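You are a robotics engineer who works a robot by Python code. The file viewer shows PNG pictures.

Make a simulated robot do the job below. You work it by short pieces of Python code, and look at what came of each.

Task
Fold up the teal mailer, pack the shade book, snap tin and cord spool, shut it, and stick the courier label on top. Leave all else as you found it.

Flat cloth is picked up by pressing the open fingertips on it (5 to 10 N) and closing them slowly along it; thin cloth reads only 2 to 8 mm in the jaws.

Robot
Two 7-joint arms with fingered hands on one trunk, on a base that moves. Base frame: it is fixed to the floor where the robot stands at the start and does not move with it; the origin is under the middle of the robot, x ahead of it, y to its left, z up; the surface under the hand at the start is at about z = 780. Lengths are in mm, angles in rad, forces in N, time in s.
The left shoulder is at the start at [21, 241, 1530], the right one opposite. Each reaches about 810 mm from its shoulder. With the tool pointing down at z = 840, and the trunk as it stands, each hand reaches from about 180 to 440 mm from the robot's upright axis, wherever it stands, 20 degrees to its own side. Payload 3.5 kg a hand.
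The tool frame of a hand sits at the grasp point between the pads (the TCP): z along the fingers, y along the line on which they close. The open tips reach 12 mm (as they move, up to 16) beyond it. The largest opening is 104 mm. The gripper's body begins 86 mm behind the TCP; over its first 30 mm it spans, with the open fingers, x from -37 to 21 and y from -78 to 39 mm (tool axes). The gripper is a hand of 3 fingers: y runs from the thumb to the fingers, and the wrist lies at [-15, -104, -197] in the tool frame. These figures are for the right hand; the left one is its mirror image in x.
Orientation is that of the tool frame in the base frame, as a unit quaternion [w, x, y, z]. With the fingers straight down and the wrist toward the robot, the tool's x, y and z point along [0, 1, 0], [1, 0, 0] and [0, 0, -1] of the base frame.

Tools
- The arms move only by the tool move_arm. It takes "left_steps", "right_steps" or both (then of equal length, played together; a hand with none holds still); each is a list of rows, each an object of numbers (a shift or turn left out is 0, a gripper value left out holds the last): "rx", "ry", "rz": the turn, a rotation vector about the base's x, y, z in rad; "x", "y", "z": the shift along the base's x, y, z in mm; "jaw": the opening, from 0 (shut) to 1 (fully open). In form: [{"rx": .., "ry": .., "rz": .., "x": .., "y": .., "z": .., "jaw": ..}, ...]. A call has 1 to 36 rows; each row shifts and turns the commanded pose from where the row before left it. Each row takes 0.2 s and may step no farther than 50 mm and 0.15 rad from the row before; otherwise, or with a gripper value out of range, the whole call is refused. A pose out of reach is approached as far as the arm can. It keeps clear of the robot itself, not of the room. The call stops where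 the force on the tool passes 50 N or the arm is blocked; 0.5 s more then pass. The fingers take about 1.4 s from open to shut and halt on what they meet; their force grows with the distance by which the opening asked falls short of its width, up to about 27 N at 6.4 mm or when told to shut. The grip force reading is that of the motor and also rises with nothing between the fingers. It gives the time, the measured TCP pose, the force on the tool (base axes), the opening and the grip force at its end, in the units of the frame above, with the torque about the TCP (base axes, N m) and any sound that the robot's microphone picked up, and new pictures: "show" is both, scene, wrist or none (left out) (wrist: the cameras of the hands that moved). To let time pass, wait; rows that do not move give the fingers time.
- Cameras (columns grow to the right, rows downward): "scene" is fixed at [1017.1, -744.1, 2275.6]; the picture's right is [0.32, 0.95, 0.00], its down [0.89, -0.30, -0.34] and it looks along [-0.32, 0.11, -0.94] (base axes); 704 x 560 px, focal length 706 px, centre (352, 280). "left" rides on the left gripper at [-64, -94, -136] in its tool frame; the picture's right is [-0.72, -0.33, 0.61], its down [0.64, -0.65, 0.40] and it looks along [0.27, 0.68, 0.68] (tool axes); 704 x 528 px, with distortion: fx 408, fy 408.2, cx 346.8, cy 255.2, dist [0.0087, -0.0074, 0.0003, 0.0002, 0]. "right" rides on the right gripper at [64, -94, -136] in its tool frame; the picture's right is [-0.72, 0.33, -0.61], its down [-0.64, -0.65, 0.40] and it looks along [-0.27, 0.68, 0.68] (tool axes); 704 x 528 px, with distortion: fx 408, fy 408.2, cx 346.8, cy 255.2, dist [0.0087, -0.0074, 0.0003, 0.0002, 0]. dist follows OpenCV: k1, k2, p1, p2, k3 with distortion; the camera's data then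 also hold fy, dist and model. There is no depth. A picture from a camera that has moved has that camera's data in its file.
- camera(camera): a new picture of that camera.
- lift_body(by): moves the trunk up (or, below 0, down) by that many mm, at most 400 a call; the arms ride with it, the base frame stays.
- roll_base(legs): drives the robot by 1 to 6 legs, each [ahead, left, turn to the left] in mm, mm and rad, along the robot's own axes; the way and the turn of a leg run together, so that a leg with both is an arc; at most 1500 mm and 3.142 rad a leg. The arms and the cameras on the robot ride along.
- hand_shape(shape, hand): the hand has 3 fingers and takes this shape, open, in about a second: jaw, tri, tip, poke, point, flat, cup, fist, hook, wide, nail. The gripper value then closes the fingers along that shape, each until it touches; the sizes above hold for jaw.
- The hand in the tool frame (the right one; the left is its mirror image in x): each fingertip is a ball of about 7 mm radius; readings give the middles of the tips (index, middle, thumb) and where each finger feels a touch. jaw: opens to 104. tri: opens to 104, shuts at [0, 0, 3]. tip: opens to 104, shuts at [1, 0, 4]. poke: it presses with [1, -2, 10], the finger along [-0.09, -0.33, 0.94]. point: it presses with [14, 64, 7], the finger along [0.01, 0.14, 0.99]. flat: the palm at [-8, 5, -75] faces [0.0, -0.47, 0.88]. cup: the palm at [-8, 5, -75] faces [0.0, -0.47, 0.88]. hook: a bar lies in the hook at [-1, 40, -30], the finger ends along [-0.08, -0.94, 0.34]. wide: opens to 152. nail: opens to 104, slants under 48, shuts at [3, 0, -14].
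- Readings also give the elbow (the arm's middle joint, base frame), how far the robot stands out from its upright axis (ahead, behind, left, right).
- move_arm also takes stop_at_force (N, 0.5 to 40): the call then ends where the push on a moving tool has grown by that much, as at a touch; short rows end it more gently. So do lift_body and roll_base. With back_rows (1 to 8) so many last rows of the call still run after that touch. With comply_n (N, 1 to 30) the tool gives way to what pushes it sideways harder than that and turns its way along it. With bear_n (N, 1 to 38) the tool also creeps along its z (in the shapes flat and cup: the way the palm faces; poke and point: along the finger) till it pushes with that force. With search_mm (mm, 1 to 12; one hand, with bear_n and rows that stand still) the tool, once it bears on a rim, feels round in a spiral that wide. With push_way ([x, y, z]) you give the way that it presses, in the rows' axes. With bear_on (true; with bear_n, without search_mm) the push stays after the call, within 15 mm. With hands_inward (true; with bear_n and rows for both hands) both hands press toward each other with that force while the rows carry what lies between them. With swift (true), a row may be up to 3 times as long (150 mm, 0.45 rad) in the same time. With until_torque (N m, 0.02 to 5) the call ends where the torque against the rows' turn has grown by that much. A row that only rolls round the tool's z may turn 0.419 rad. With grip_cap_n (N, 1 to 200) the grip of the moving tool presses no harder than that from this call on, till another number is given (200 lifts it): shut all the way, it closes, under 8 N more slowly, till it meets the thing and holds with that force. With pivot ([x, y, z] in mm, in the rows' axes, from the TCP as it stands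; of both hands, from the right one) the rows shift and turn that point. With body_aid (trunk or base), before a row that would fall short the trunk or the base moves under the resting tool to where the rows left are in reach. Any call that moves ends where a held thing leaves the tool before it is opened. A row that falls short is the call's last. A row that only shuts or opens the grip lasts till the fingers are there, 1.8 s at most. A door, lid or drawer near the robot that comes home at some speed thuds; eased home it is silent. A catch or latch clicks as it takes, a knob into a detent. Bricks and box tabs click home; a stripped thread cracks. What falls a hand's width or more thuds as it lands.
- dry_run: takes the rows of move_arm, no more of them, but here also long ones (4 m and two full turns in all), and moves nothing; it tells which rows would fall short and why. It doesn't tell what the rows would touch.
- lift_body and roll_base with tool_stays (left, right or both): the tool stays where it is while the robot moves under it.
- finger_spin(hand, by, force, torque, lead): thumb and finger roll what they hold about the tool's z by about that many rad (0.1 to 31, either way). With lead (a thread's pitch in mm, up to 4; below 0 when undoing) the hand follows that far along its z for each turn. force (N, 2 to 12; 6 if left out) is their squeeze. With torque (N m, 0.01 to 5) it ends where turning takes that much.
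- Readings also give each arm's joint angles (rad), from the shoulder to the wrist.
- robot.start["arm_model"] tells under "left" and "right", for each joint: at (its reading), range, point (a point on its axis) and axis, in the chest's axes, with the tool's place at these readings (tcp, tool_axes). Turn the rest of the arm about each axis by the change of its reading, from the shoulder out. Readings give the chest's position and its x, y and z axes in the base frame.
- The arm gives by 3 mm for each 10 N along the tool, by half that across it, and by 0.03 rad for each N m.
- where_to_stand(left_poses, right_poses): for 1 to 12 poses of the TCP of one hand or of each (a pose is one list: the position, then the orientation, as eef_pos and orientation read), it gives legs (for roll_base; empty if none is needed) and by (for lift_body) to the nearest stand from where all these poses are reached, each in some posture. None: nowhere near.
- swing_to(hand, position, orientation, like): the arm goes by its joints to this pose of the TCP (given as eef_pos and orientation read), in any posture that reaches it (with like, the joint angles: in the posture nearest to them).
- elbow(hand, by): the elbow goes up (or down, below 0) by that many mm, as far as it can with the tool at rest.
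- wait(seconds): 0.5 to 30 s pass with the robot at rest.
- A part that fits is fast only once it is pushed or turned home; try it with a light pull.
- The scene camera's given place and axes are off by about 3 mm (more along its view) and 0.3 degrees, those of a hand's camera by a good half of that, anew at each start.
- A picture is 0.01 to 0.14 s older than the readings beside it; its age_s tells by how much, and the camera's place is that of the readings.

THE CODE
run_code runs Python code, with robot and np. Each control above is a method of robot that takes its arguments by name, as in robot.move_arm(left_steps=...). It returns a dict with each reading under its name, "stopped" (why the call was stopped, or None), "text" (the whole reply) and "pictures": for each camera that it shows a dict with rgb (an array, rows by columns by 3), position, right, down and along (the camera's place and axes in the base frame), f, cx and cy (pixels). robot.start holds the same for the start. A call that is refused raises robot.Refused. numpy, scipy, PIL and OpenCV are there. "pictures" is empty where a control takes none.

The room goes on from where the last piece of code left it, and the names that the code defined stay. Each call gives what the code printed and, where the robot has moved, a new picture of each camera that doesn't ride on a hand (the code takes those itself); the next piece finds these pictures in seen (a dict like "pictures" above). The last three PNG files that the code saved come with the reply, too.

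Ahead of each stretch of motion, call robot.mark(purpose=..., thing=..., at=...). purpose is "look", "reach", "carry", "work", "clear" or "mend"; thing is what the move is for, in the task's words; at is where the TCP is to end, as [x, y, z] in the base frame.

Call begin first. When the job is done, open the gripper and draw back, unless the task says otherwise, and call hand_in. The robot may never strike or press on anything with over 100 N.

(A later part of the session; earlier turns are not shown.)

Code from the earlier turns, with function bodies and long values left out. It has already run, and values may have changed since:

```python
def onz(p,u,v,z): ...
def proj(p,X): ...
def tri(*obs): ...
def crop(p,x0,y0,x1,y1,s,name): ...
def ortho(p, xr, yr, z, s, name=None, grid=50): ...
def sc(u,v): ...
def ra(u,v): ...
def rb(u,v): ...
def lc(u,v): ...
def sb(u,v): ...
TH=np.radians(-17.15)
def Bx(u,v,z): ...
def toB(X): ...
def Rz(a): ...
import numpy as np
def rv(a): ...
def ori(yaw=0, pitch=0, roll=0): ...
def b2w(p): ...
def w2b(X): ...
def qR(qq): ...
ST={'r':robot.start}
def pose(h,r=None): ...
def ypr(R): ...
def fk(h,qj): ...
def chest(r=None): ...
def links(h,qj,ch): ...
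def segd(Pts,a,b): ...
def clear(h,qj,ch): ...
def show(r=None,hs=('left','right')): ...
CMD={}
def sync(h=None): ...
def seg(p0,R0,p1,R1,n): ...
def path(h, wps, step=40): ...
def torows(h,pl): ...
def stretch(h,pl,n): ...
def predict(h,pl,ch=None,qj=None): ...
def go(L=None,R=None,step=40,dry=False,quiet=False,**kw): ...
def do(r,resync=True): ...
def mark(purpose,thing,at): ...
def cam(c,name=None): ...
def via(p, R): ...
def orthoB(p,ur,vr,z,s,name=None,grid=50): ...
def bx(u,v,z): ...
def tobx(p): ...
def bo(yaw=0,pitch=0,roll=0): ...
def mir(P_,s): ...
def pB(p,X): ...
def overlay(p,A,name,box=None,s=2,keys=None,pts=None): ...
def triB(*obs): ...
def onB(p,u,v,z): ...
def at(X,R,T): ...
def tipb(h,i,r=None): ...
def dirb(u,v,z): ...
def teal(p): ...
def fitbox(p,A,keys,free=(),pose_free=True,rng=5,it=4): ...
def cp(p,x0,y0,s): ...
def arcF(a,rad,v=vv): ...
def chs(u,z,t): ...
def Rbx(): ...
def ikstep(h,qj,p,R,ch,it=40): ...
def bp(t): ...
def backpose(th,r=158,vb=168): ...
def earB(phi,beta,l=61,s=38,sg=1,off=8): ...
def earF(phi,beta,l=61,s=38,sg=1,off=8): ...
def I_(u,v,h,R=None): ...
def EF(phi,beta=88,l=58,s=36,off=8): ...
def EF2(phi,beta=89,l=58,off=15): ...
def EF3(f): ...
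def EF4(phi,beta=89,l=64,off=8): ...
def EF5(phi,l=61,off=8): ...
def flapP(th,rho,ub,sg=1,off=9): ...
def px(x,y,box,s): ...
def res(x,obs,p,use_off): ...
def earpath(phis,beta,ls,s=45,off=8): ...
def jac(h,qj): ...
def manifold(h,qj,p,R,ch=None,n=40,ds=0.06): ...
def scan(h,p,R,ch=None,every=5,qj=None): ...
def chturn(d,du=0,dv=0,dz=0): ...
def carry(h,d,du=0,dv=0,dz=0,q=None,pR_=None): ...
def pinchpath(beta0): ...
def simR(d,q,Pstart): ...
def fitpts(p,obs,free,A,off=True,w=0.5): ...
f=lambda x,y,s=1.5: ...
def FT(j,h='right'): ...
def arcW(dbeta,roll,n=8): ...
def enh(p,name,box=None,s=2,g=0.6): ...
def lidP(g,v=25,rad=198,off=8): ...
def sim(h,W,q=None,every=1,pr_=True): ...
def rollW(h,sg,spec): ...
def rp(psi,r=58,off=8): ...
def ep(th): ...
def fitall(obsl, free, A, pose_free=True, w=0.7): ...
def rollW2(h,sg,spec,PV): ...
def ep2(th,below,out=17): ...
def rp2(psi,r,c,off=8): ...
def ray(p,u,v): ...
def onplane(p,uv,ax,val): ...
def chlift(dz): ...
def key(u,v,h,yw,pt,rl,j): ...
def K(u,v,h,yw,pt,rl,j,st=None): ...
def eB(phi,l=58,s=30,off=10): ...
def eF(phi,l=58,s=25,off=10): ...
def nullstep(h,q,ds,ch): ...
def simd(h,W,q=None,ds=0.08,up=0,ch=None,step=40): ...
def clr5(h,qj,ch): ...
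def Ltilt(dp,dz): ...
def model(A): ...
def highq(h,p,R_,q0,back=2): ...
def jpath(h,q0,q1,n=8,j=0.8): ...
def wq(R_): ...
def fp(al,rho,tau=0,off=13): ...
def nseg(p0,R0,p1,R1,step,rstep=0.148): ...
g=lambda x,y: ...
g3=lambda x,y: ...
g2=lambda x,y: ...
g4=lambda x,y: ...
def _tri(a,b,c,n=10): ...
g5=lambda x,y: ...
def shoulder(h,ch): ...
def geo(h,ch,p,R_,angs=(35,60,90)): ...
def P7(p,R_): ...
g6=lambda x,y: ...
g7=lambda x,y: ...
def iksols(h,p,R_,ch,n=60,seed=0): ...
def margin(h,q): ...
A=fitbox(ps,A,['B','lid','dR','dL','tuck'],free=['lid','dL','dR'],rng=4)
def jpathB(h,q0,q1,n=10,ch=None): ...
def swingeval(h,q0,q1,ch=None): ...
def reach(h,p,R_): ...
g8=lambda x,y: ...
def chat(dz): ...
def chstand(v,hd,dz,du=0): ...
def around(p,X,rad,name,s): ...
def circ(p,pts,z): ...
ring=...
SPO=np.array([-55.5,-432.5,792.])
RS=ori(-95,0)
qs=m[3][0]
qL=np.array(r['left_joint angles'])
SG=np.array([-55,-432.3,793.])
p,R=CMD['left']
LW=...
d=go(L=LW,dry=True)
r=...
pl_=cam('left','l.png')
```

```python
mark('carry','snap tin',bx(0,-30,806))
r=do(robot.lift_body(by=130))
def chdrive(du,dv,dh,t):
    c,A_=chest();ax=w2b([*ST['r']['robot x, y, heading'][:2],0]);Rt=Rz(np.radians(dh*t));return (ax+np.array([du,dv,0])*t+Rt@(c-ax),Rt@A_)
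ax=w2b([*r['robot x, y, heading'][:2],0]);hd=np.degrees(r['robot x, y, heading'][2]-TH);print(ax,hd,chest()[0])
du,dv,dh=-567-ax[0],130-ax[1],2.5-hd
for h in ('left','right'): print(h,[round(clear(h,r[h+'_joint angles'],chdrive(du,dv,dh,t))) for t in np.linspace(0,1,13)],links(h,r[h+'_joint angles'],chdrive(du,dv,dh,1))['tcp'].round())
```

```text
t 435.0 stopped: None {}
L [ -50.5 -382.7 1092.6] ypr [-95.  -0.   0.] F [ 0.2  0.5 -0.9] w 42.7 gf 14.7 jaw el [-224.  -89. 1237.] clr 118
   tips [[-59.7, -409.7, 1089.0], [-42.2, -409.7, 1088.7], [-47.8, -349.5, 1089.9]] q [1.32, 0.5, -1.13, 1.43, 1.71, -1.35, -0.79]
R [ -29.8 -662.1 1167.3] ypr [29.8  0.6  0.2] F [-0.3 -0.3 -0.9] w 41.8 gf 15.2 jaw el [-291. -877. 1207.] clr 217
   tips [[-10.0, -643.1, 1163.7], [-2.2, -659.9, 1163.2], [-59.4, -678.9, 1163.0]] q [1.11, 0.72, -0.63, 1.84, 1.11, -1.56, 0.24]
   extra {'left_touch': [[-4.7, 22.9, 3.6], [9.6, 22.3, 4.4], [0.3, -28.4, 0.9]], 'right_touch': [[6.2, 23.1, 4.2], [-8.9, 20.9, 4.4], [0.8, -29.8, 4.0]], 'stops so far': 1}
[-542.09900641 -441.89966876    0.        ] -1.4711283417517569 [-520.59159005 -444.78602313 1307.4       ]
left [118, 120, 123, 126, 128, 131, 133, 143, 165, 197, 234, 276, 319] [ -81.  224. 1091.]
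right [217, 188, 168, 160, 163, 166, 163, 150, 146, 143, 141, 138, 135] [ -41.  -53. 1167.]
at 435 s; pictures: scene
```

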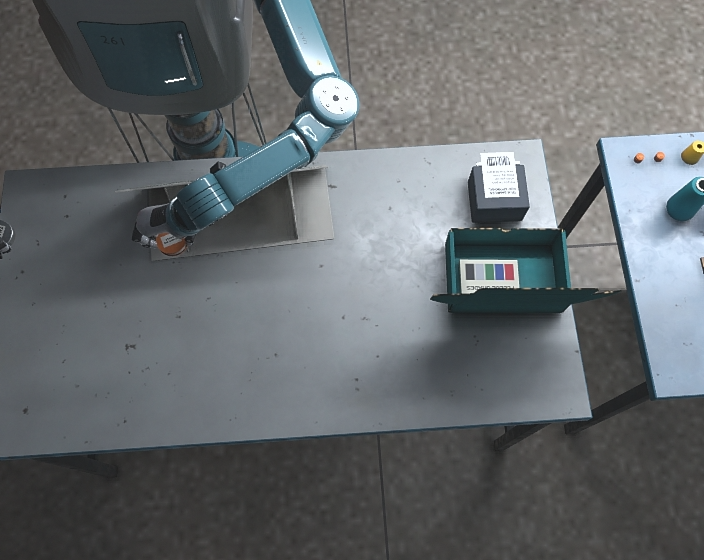

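```python
hm=np.radians(hd+dh/2)
leg=[float(du*np.cos(hm)+dv*np.sin(hm)),float(-du*np.sin(hm)+dv*np.cos(hm)),float(np.radians(dh))];print(leg)
r=do(robot.roll_base(legs=[leg]))
AX=w2b([*r['robot x, y, heading'][:2],0]);CH110=chest();print(AX.round(),np.degrees(r['robot x, y, heading'][2]-TH),chest()[0].round())
ps=r['pictures']['scene'];pl_=cam('left');pr_=cam('right')
overlay(pl_,A,'l.png',s=1.5,keys=['base','F','oR','B','lid','dR','tuck']);overlay(pr_,A,'r.png',s=1.5,keys=['base','F','oR','oL','B','lid','dR','dL','tuck'])
```

```text
[-19.765201090543776, 572.1001900334642, 0.06930926458283077]
t 438.6 stopped: None {}
L [ -88.6  222.9 1092.2] ypr [-90.1  -0.    0.2] F [-0.7  0.3  0.7] w 42.7 gf 15.3 jaw el [-287.  500. 1232.] clr 315
   tips [[-95.4, 195.2, 1088.6], [-78.0, 196.7, 1088.3], [-88.7, 256.2, 1089.5]] q [1.32, 0.5, -1.13, 1.44, 1.71, -1.34, -0.79]
R [ -44.4  -54.4 1168.5] ypr [34.7  0.8  0.3] F [ 0.5 -0.  -0.3] w 41.8 gf 15.0 jaw el [-287. -292. 1205.] clr 136
   tips [[-26.3, -33.8, 1165.0], [-17.1, -49.8, 1164.5], [-72.5, -73.6, 1164.1]] q [1.11, 0.72, -0.63, 1.84, 1.11, -1.56, 0.24]
   extra {'left_touch': [[-4.1, 22.8, 3.6], [10.9, 21.7, 4.7], [0.2, -27.7, 1.7]], 'right_touch': [[5.8, 23.2, 5.1], [-9.0, 21.0, 5.1], [0.3, -30.3, 3.4]], 'stops so far': 1}
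[-577.  119.    0.] 3.570900255399489 [-551.  121. 1307.]
at 439 s; pictures: scene, l.png, r.png
```

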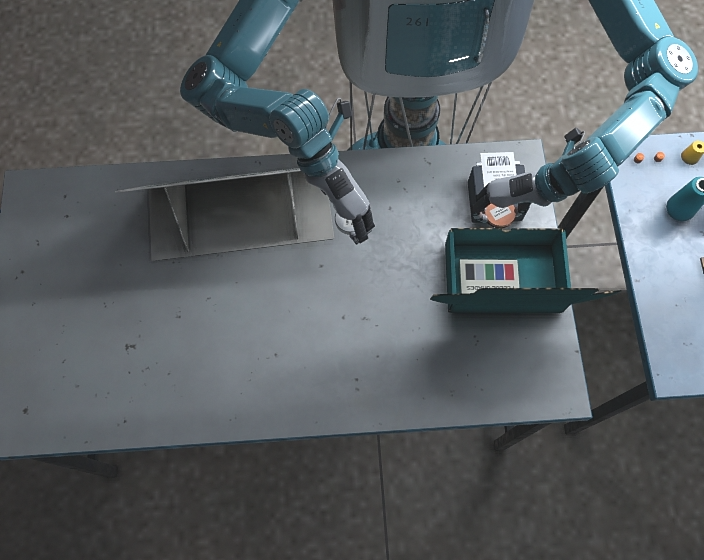

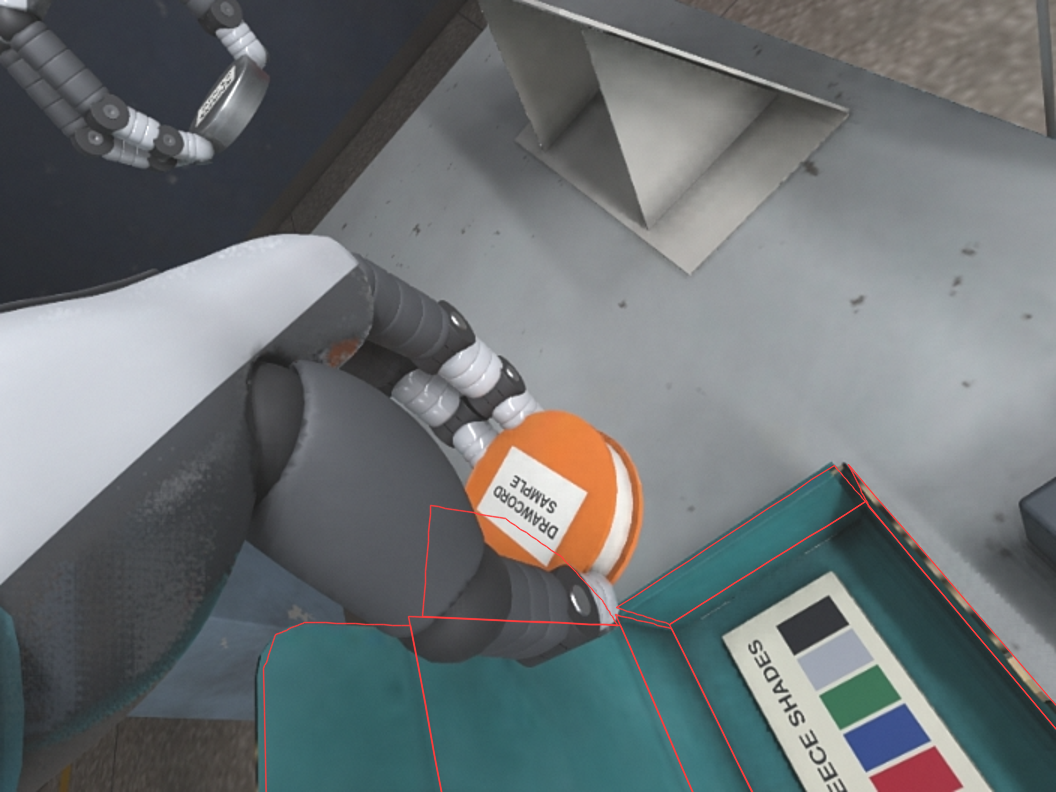

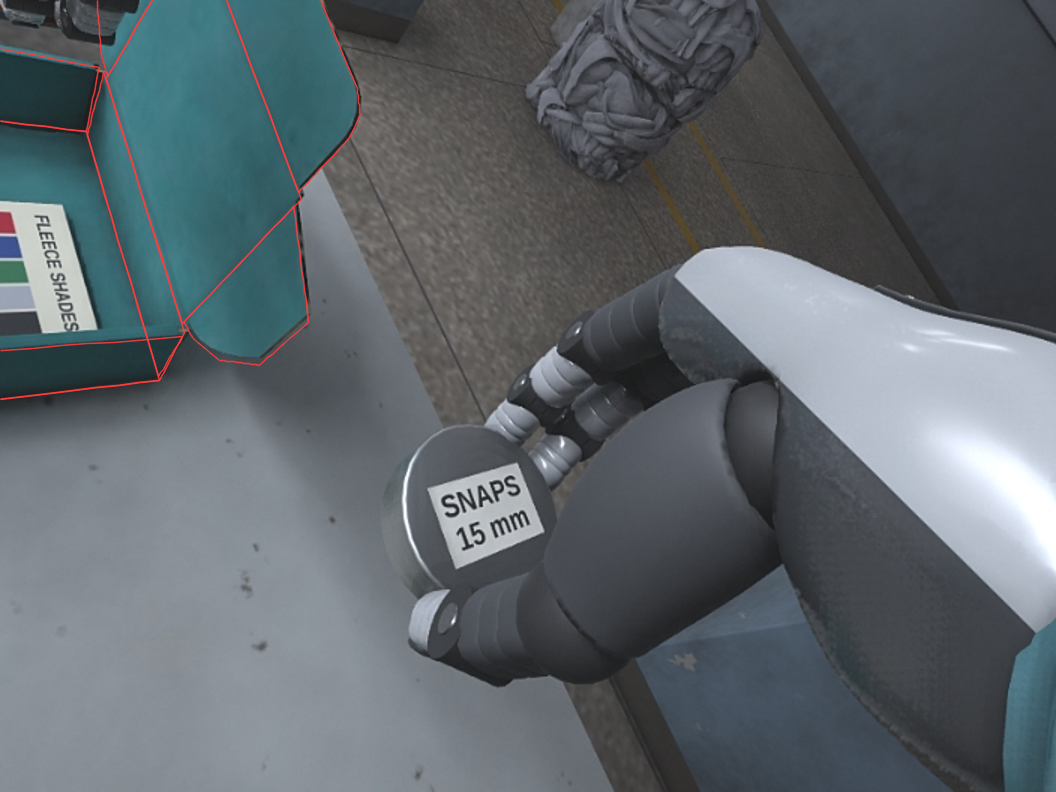

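```python
Rt2=ori(22,0.7);PT=bx(-2,-56,0)+Rt2@np.array([1.2,3.5,0])
RW=[(np.array([-80,90,1040.]),ori(28,0.7),None,48),(PT+[-3,-12,905],Rt2,None,48),(PT+[0,0,865],Rt2,None,48),(PT+[0,0,818],Rt2,None,48)]
LW=[(np.array([-95,360,1075.]),ori(-60,0),None,48),(np.array([-90,440,1010.]),ori(-30,0),None,48)]
simd('right',RW+[(PT+[0,0,803],Rt2,None)],ds=0.1);simd('left',LW,ds=0.03)
d=go(L=LW,R=RW+[(PT+[0,0,803],Rt2,None)],dry=True)
PR_=path('right',RW);PL_=stretch('left',path('left',LW),len(PR_))
def handpts(h,p,R_):
    sx=1 if h=='right' else -1
    return [p+R_@np.array(x) for x in ([0,0,0],[64*sx,-94,-136],[0,50,-30],[-15*sx,-104,-197],[0,-20,-100])]
print([round(min(np.linalg.norm(x-y) for x in handpts('left',*a[:2]) for y in handpts('right',*b[:2]))) for a,b in zip(PL_,PR_)])
```

```text
clr,elz,wr_u,err [(112, 1183, -132, 0), (90, 1157, -141, 0), (72, 1133, -150, 0), (60, 1110, -159, 0), (53, 1090, -167, 0), (44, 1073, -168, 0), (52, 1062, -168, 0), (73, 1058, -169, 0), (96, 1060, -169, 0), (111, 1063, -166, 0), (119, 1066, -166, 0), (125, 1070, -166, 0)] [ 0.53 -0.35 -0.53  0.84 -0.29 -0.8   0.42]
clr,elz,wr_u,err [(345, 1227, -89, 0), (377, 1223, -105, 0), (408, 1221, -120, 0), (440, 1221, -134, 0), (459, 1216, -145, 0), (479, 1212, -156, 0), (498, 1208, -165, 0), (512, 1204, -173, 0)] [ 0.88  1.05 -0.91  1.77  1.23 -0.97  0.  ]
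left pred clr [335, 356, 377, 398, 419, 440, 453, 465, 478, 492, 505, 512] maxerr 0 elbow [-424.  628. 1226.] q [ 1.03  1.1  -1.12  1.77  1.27 -0.89  0.04] sh-wr 412
right pred clr [121, 107, 92, 79, 67, 55, 43, 38, 47, 56, 69, 74] maxerr 0 elbow [-321.  -34. 1090.] q [ 0.77 -0.15 -1.2   0.84  0.12 -0.83  0.87] sh-wr 553
12 rows; every row is in reach
left fingertips at the last pose, as now bent (base frame): [[645.0, -123.0, 1007.0], [657.0, -111.0, 1007.0], [609.0, -75.0, 1008.0]]
right fingertips at the last pose, as now bent (base frame): [[614.0, -291.0, 800.0], [614.0, -309.0, 800.0], [554.0, -303.0, 800.0]]
[217, 207, 200, 196, 196, 193, 188, 187, 179, 194, 213]
at 439 s; pictures: scene
```

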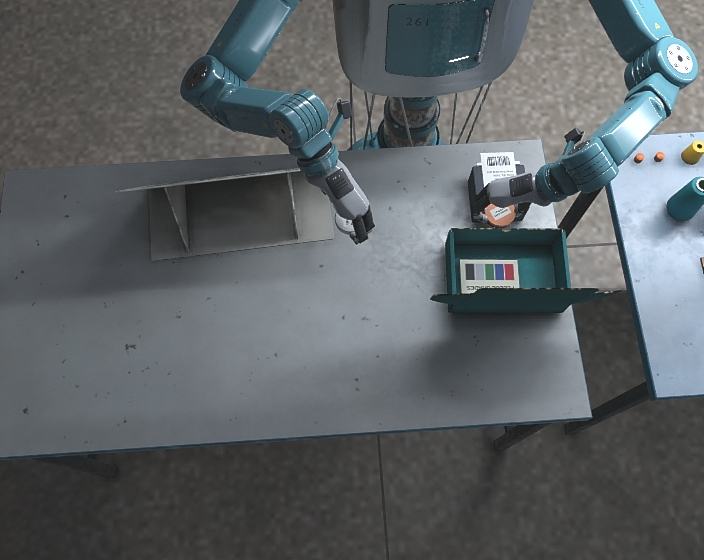

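```python
RW=[(np.array([-70,150,1110.]),ori(28,0.7),None,48),(PT+[-3,-15,1010],Rt2,None,48),(PT+[0,0,900],Rt2,None,48),(PT+[0,0,820],Rt2,None,48)]
LW=[(np.array([-95,420,1085.]),ori(-62,0),None,48),(np.array([-90,465,1010.]),ori(-30,0),None,48)]
simd('right',RW,ds=0.1)
PR_=path('right',RW);PL_=stretch('left',path('left',LW),len(PR_))
dm=[round(min(np.linalg.norm(x-y) for x in handpts('left',*a[:2]) for y in handpts('right',*b[:2]))) for a,b in zip(PL_,PR_)];print(dm)
d=go(L=LW,R=RW,dry=True)
if 'every row is in reach' in d['text'] and 'short' not in d['text'] and min(dm)>130:
    mark('carry','snap tin',PT+[0,0,804])
    r=go(L=LW,R=RW);pr_=cam('right');overlay(pr_,A,'r.png',s=1.5,keys=['base','F','oR','oL','B'])
```

```text
clr,elz,wr_u,err [(113, 1190, -130, 0), (92, 1174, -137, 0), (75, 1159, -144, 0), (62, 1146, -151, 0), (54, 1137, -157, 0), (45, 1117, -161, 0), (51, 1101, -165, 0), (69, 1090, -169, 0), (81, 1078, -168, 0), (94, 1069, -167, 0), (107, 1065, -166, 0), (117, 1063, -166, 0), (124, 1066, -166, 0)] [ 0.52 -0.33 -0.55  0.94 -0.26 -0.88  0.41]
[213, 196, 180, 165, 150, 154, 165, 164, 179, 192, 205, 222, 235]
left pred clr [340, 365, 390, 415, 441, 467, 493, 504, 511, 519, 527, 535, 536] maxerr 0 elbow [-432.  633. 1230.] q [ 1.02  1.13 -1.1   1.73  1.35 -0.87 -0.06] sh-wr 421
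right pred clr [122, 110, 100, 93, 88, 75, 64, 56, 50, 47, 48, 53, 63] maxerr 0 elbow [-310.  -46. 1096.] q [ 0.82 -0.1  -1.28  0.94  0.19 -0.89  0.93] sh-wr 544
13 rows; every row is in reach
left fingertips at the last pose, as now bent (base frame): [[653.0, -100.0, 1007.0], [664.0, -87.0, 1007.0], [616.0, -52.0, 1008.0]]
right fingertips at the last pose, as now bent (base frame): [[615.0, -291.0, 817.0], [614.0, -309.0, 817.0], [555.0, -303.0, 817.0]]
t 442.2 stopped: None {}
L [ -90.4  461.8 1010.6] ypr [-30.    0.1  -0.1] F [-0.7 -0.  -0.3] w 42.6 gf 15.0 jaw el [-431.  629. 1231.] clr 534
   tips [[-69.8, 442.0, 1007.0], [-62.4, 457.8, 1006.7], [-119.3, 478.3, 1007.9]] q [1.01, 1.13, -1.1, 1.73, 1.35, -0.87, -0.06]
R [-71.  233.5 822.1] ypr [22.1  0.8 -0. ] F [ 0.9 -0.5 -0.6] w 41.6 gf 15.0 jaw el [-295.  -49. 1113.] clr 59
   tips [[-48.8, 249.7, 818.6], [-43.4, 232.0, 818.2], [-102.6, 220.9, 817.7]] q [0.92, -0.09, -1.48, 0.93, 0.3, -0.86, 1.06]
   extra {'left_touch': [[-4.6, 22.5, 3.0], [10.2, 22.3, 4.1], [-0.7, -28.3, 0.4]], 'right_touch': [[5.9, 23.1, 5.5], [-8.8, 21.2, 5.0], [-0.1, -28.6, 4.3]], "left joints allow a turn about the tool's z of": [2.618, -3.142], "right joints allow a turn about the tool's z of": [0.524, -0.524], 'stops so far': 1}
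at 442 s; pictures: scene, r.png
```

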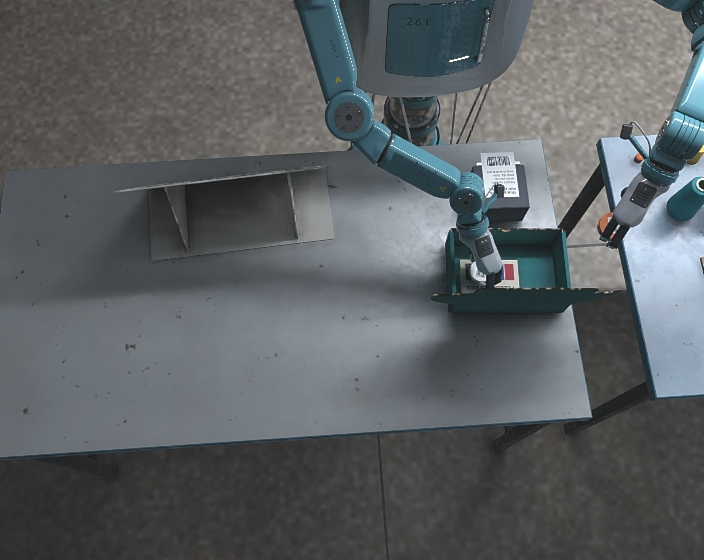

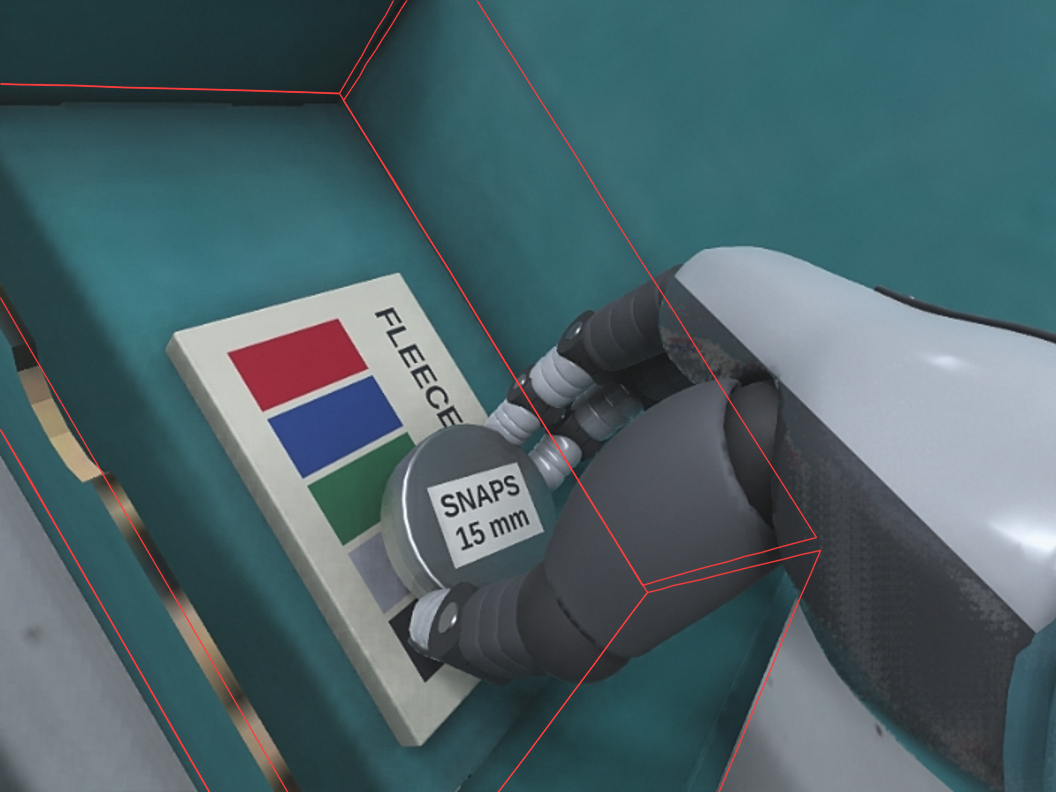

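```python
r=go(R=[(PT+[0,0,811],Rt2,None,12),(PT+[0,0,799],Rt2,None,4)],stop_at_force=3)
if r['stopped']:
    p,R=CMD['right'];mark('clear','snap tin',p+[0,0,100])
    r=go(R=[(p+[0,0,0.5],R,0.62),(p+[0,0,1.5],R,0.62),(p+[0,0,25],R,0.62),(p+[0,0,70],R,0.62,48),(p+[0,0,115],R,0.62,48)])
pr_=cam('right');overlay(pr_,A,'r.png',s=1.5,keys=['base','F','oR','oL','B'])
```

```text
t 443.7 stopped: stopped in row 4 (right hand): the force on the tool changed by as much as was asked; the commanded pose now lies on the row's line, as far along as the tool got {}
R [-73.8 233.2 807.5] ypr [22.1  0.8 -0. ] F [ 0.3  0.2 -0.1] w 41.5 gf 15.0 jaw el [-301.  -40. 1111.] clr 64
   tips [[-51.5, 249.4, 804.0], [-46.1, 231.7, 803.6], [-105.0, 218.7, 804.0]] q [0.9, -0.12, -1.48, 0.86, 0.28, -0.81, 1.06]
   extra {'left_touch': [[-4.9, 22.9, 2.8], [9.5, 21.7, 4.6], [0.2, -28.4, 0.6]], 'right_touch': [[6.1, 22.8, 5.4], [-9.1, 20.9, 5.4], [0.4, -29.0, 3.9]], "right joints allow a turn about the tool's z of": [0.349, -0.524], 'stops so far': 1, 'stopped in row 4 (right hand)': "the force on the tool changed by as much as was asked; the commanded pose now lies on the row's line, as far along as the tool got"}
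t 446.0 stopped: None {}
R [-71.9 230.7 922.5] ypr [22.1  1.  -0. ] F [-0.2 -0.3  0.3] w 65.5 gf 0.1 jaw el [-258.  -84. 1154.] clr 66
   tips [[-38.2, 251.7, 919.5], [-30.6, 235.8, 918.9], [-110.6, 215.7, 919.0]] q [1.08, 0.03, -1.46, 1.29, 0.45, -1.14, 1.08]
   extra {'left_touch': [[-5.2, 22.2, 2.4], [9.0, 22.0, 4.2], [-0.4, -28.6, 1.3]], "right joints allow a turn about the tool's z of": [1.047, -1.396], 'stops so far': 1}
at 446 s; pictures: scene, r.png
```

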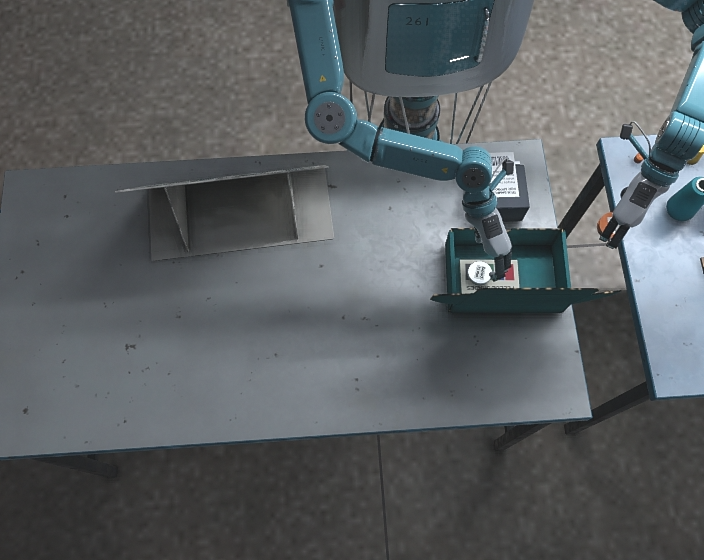

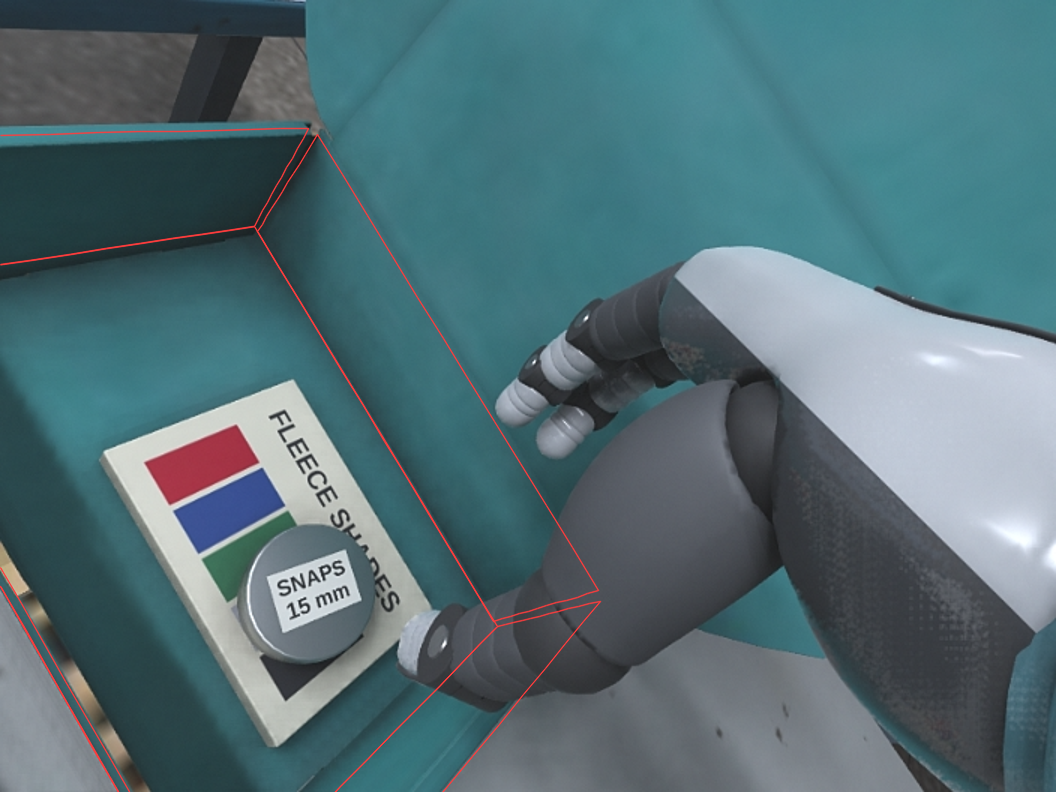

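```python
ps=seen['scene'];pl_=cam('left')
overlay(ps,A,'s.png',box=(410,210,640,330),s=5,keys=['B','lid','dR','dL','tuck']);overlay(pl_,A,'l.png',s=1.5,keys=['base','F','oR','oL','B','lid','dR','dL','tuck'])
RWt=[K(-25,-130,235,52,3,-8,0.8,48),K(20,-215,225,78,5,-18,0.9,48),K(80,-235,185,92,5,-25,1.0,48)]
q=simd('right',RWt,ds=0.06);Lk=links('right',q,chest());print({k:v.round() for k,v in Lk.items()},np.linalg.norm(Lk['sh']-Lk['wr']))
Rs2=ori(-8,0.5);PS=bx(0,69,0)+Rs2@np.array([-1.2,3,0])
LW=[(PS+[-6,50,965],ori(-18,0.5),None,48),(PS+[0,0,900],Rs2,None,48),(PS+[0,0,815],Rs2,None,48)]
PR_=path('right',RWt);PL_=stretch('left',path('left',LW),len(PR_))
dm=[round(min(np.linalg.norm(x-y) for x in handpts('left',*a[:2]) for y in handpts('right',*b[:2]))) for a,b in zip(PL_,PR_)];print(dm)
d=go(L=LW,R=RWt,dry=True)
```

```text
clr,elz,wr_u,err [(65, 1153, -181, 0), (72, 1158, -194, 0), (81, 1165, -206, 0), (94, 1174, -218, 0), (102, 1177, -201, 0), (103, 1182, -184, 0), (79, 1188, -166, 0), (52, 1194, -147, 0), (51, 1186, -108, 0), (70, 1173, -68, 0)] [ 1.    0.71 -1.13  1.41  1.6  -0.78 -1.28]
{'sh': array([-517., -118., 1308.]), 'el': array([-301., -282., 1173.]), 'wr': array([ -68., -130., 1140.]), 'tcp': array([ -2.,  -9., 964.]), 'cam': array([-114., -114., 1052.]), 'palm': array([ -36.,  -38., 1056.])} 479.2292766053994
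[201, 204, 218, 213, 214, 217, 229, 257, 283, 311]
left pred clr [510, 483, 457, 434, 412, 391, 379, 381, 383, 387] maxerr 0 elbow [-385.  529. 1114.] q [ 0.75  0.63 -1.21  1.4   0.43 -0.73  0.81] sh-wr 481
right pred clr [70, 82, 99, 120, 119, 115, 79, 52, 51, 82] maxerr 0 elbow [-282. -290. 1222.] q [ 1.26  0.76 -1.56  1.41  1.88 -0.57 -1.34] sh-wr 479
10 rows; every row is in reach
left fingertips at the last pose, as now bent (base frame): [[651.0, -206.0, 811.0], [657.0, -190.0, 811.0], [599.0, -175.0, 812.0]]
right fingertips at the last pose, as now bent (base frame): [[591.0, -514.0, 960.0], [607.0, -518.0, 968.0], [576.0, -592.0, 958.0]]
at 446 s; pictures: scene, s.png, l.png
```

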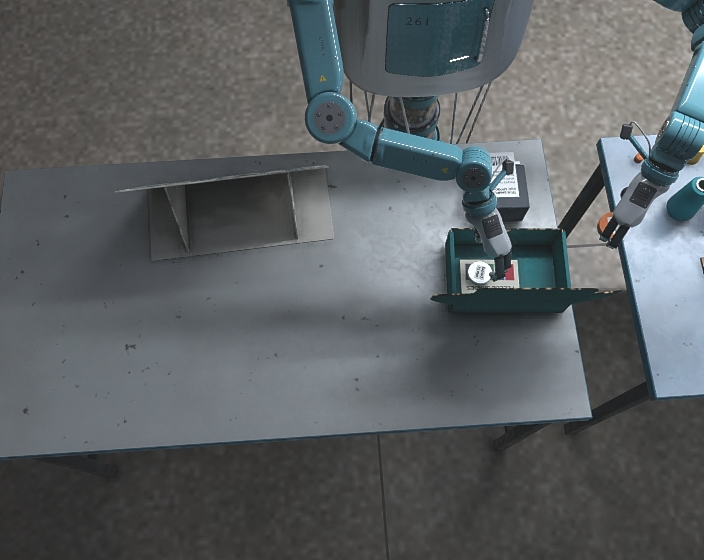

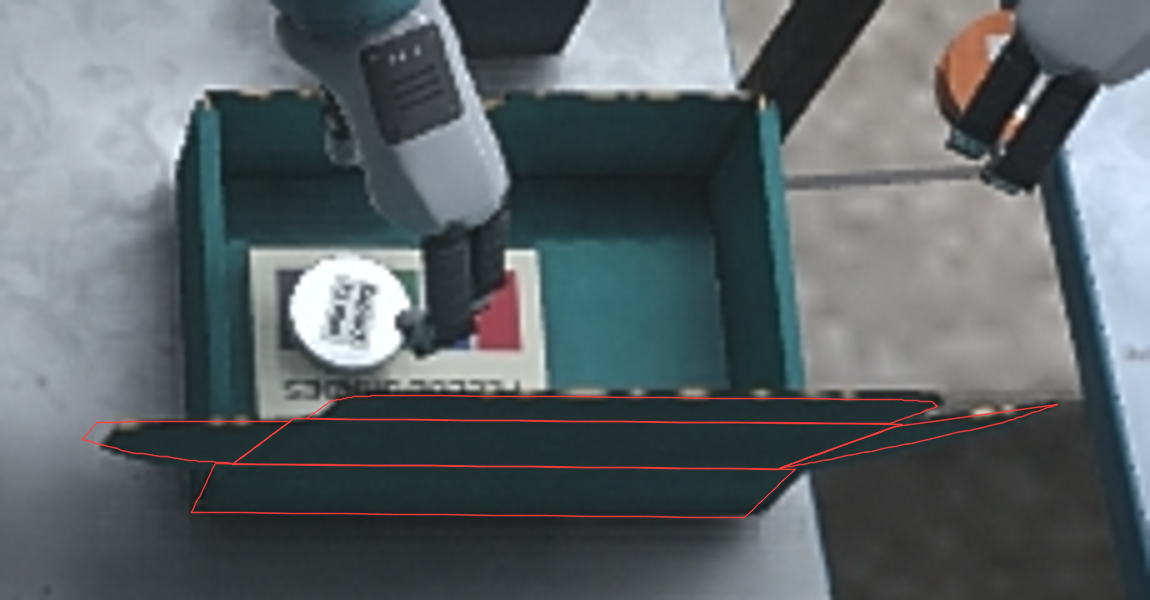

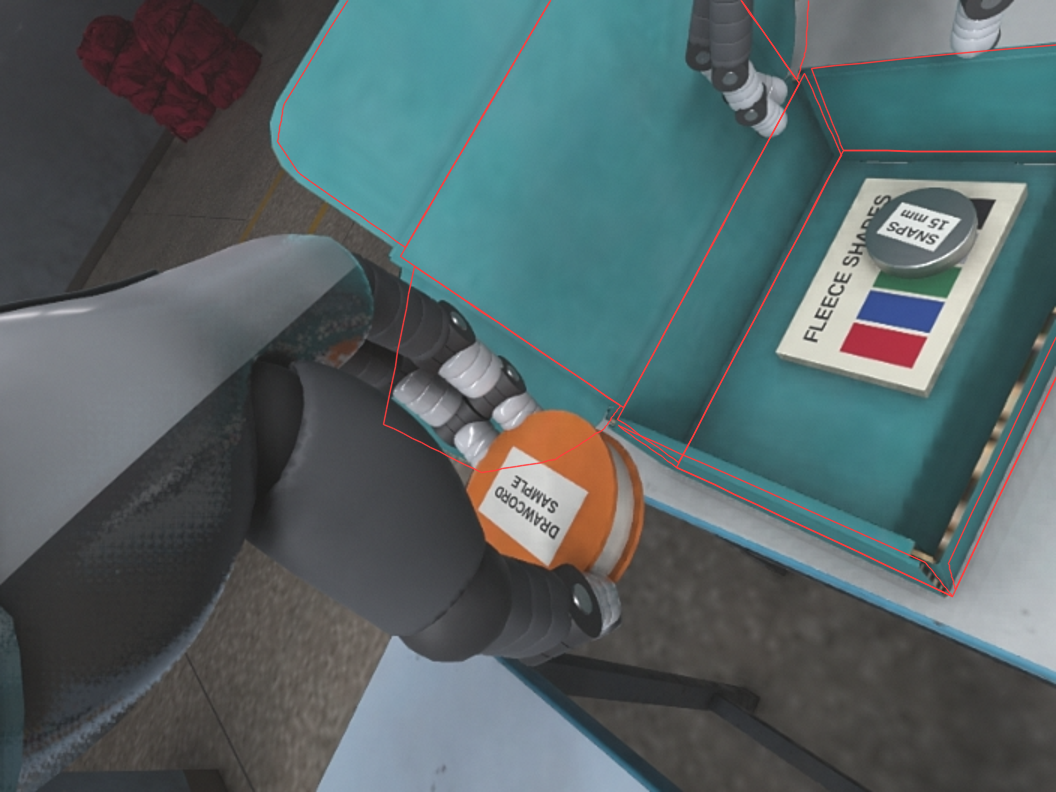

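```python
RWt=[K(-20,-125,235,52,3,-6,0.8,48),K(35,-205,225,78,4,-14,0.9,48),K(85,-235,185,92,5,-22,1.0,48)]
q=simd('right',RWt,ds=0.06)
# keep the right fingers off the right dust flap on the way
Q=model(A)['dR'];Fp=np.vstack([np.linspace(Q[i],Q[(i+1)%6],10) for i in range(6)])
print([round(min(np.linalg.norm(Fp-(p+R_@np.array(x)),axis=1).min() for x in ([6,7+52*j,3],[-11,7+52*j,3],[10,20+45*j,-30],[-18,20+45*j,-30],[0,25,-85]))) for p,R_,j in path('right',RWt)])
d=go(L=LW,R=RWt,dry=True)
if 'every row is in reach' in d['text'] and 'short' not in d['text']:
    mark('carry','cord spool',PS+[0,0,795])
    r=go(L=LW,R=RWt);pl_=cam('left');pr_=cam('right')
    overlay(pl_,A,'l.png',s=1.5,keys=['base','F','oR','oL','B']);overlay(pr_,A,'r.png',s=1.5,keys=['F','oR','B','lid','dR','dL','tuck'])
```

```text
clr,elz,wr_u,err [(65, 1154, -179, 0), (72, 1158, -189, 0), (81, 1165, -199, 0), (93, 1174, -207, 0), (101, 1177, -186, 0), (102, 1182, -164, 0), (92, 1186, -142, 0), (74, 1189, -119, 0), (69, 1179, -87, 0), (69, 1167, -54, 0)] [ 0.99  0.66 -1.05  1.33  1.59 -0.88 -1.3 ]
[81, 90, 107, 128, 110, 96, 83, 73, 52, 50]
left pred clr [510, 483, 457, 434, 412, 391, 379, 381, 383, 387] maxerr 0 elbow [-385.  529. 1114.] q [ 0.75  0.63 -1.21  1.4   0.43 -0.73  0.81] sh-wr 481
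right pred clr [70, 82, 99, 119, 120, 121, 92, 74, 69, 92] maxerr 0 elbow [-280. -281. 1212.] q [ 1.22  0.72 -1.45  1.33  1.87 -0.68 -1.35] sh-wr 491
10 rows; every row is in reach
left fingertips at the last pose, as now bent (base frame): [[651.0, -206.0, 811.0], [657.0, -190.0, 811.0], [599.0, -175.0, 812.0]]
right fingertips at the last pose, as now bent (base frame): [[596.0, -516.0, 960.0], [612.0, -520.0, 967.0], [580.0, -594.0, 958.0]]
t 448.5 stopped: None {}
L [-66.4 352.5 814.5] ypr [-8.   0.5 -0.3] F [-1.1  0.5 -0.6] w 41.8 gf 15.1 jaw el [-385.  529. 1109.] clr 386
   tips [[-39.9, 341.9, 811.2], [-39.5, 358.8, 811.3], [-99.4, 356.9, 811.5]] q [0.74, 0.63, -1.19, 1.4, 0.44, -0.74, 0.8]
R [  3.8  -8.2 963.1] ypr [ 89.9   5.2 -21.7] F [ 0.2  0.5 -0.3] w 101.6 gf 0.1 jaw el [-280. -282. 1208.] clr 92
   tips [[-2.1, 49.4, 963.0], [14.2, 51.3, 968.5], [6.5, -67.9, 956.0]] q [1.2, 0.71, -1.42, 1.33, 1.85, -0.7, -1.35]
   extra {'left_touch': [[-4.9, 22.7, 4.5], [8.8, 21.9, 4.6], [0.6, -29.1, 1.3]], "left joints allow a turn about the tool's z of": [0.349, -1.92], "right joints allow a turn about the tool's z of": [0.349, -2.269], 'stops so far': 1}
at 448 s; pictures: scene, l.png, r.png
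```

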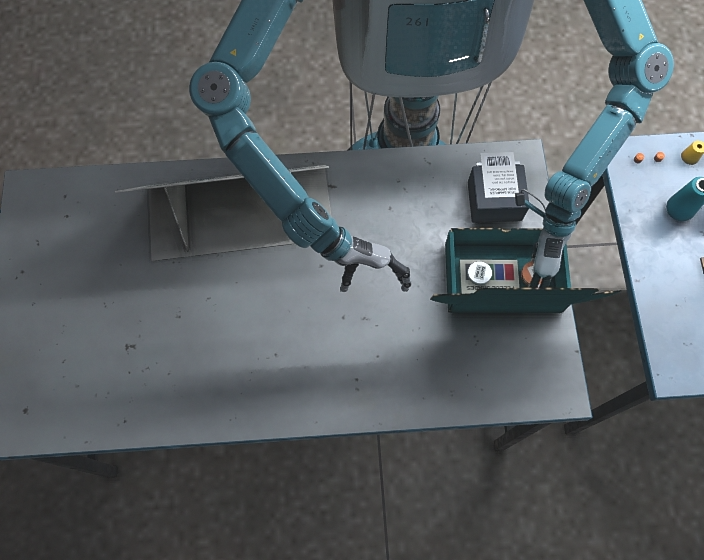

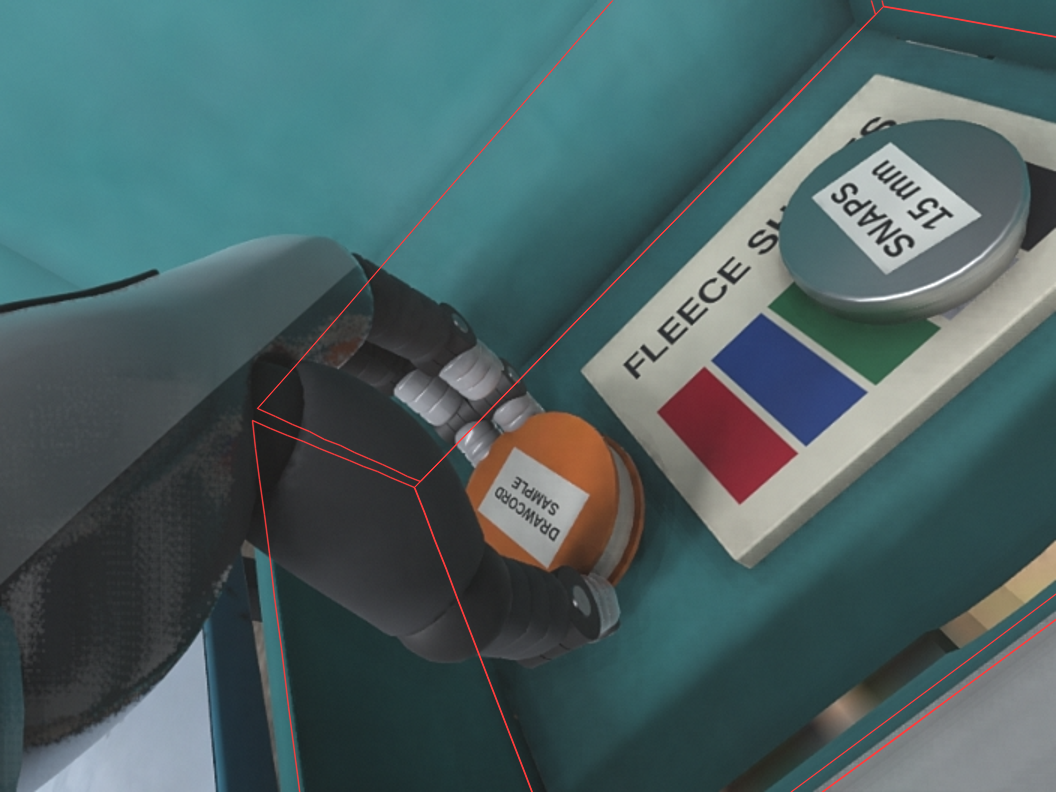

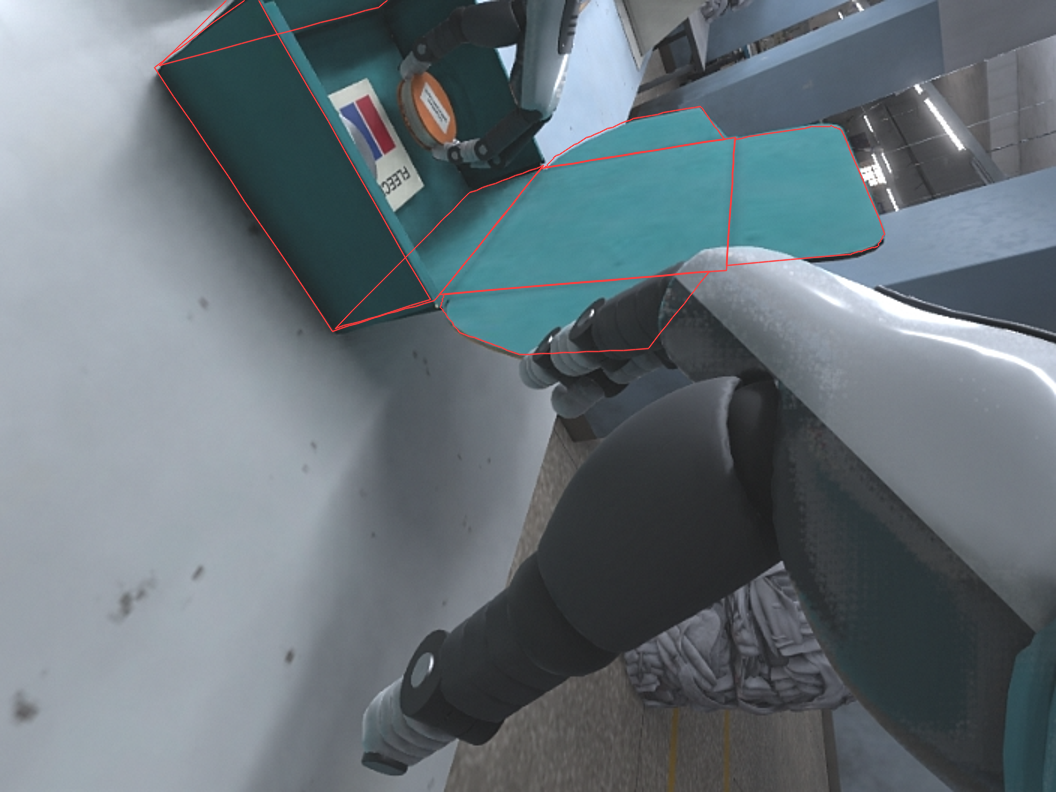

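```python
e=[tobx(onB(pl_,*g2(*xy),793.5)).round(1) for xy in ((583,371),(741,558))];sc_=tobx(onB(pl_,*g2(535,505),818.5));print(e,sc_.round(1))
dv_=max(0,max(e[0][1],e[1][1])+28.5+5-sc_[1]);print('shift',dv_)
p,R=CMD['left'];PS2=np.array([p[0],p[1],0])+dirb(0,dv_,0)
r=go(L=[(PS2+[0,0,804],R,None,12),(PS2+[0,0,790],R,None,4)],stop_at_force=3)
if r['stopped'] and pose('left')[0][2]<799:
    p,R=CMD['left'];mark('clear','cord spool',p+[0,0,115])
    r=go(L=[(p+[0,0,0.5],R,0.68),(p+[0,0,1],R,0.68),(p+[0,0,1.5],R,0.68),(p+[0,0,25],R,0.68),(p+[-2,-3,70],R,0.68,48),(p+[-8,-15,115],ori(-6,5),0.68,48)])
pl_=cam('left');overlay(pl_,A,'l.png',s=1.5,keys=['base','F','oR','oL','B'])
```

```text
[array([ 47.3,  35.8, 793.5]), array([-36.5,  35. , 793.5])] [8.000e-01 6.620e+01 8.185e+02]
shift 3.1287616057228718
t 450.4 stopped: stopped in row 5 (left hand): the force on the tool changed by as much as was asked; the commanded pose now lies on the row's line, as far along as the tool got {}
L [-66.5 356.2 794.6] ypr [-8.   0.5 -0.2] F [ 0.3 -0.1  2.3] w 42.1 gf 15.5 jaw el [-387.  518. 1107.] clr 390
   tips [[-41.4, 347.3, 791.5], [-39.6, 362.5, 791.4], [-100.4, 361.5, 792.1]] q [0.72, 0.6, -1.19, 1.32, 0.42, -0.68, 0.79]
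   extra {'left_touch': [[-3.9, 22.6, 4.0], [8.4, 20.7, 4.1], [-0.3, -29.1, 0.7]], "left joints allow a turn about the tool's z of": [0.349, -1.745], 'stops so far': 1, 'stopped in row 5 (left hand)': "the force on the tool changed by as much as was asked; the commanded pose now lies on the row's line, as far along as the tool got"}
t 453.1 stopped: None {}
L [-73.3 342.  911.2] ypr [-5.9  5.2  0.2] F [-0.1 -0.7 -0.2] w 70.3 gf 0.0 jaw el [-395.  560. 1134.] clr 359
   tips [[-31.2, 331.8, 910.5], [-30.8, 347.7, 910.7], [-117.1, 346.3, 904.5]] q [0.76, 0.75, -1.12, 1.78, 0.37, -1.0, 0.93]
   extra {"left joints allow a turn about the tool's z of": [2.443, -2.793], 'stops so far': 1}
at 453 s; pictures: scene, l.png
```

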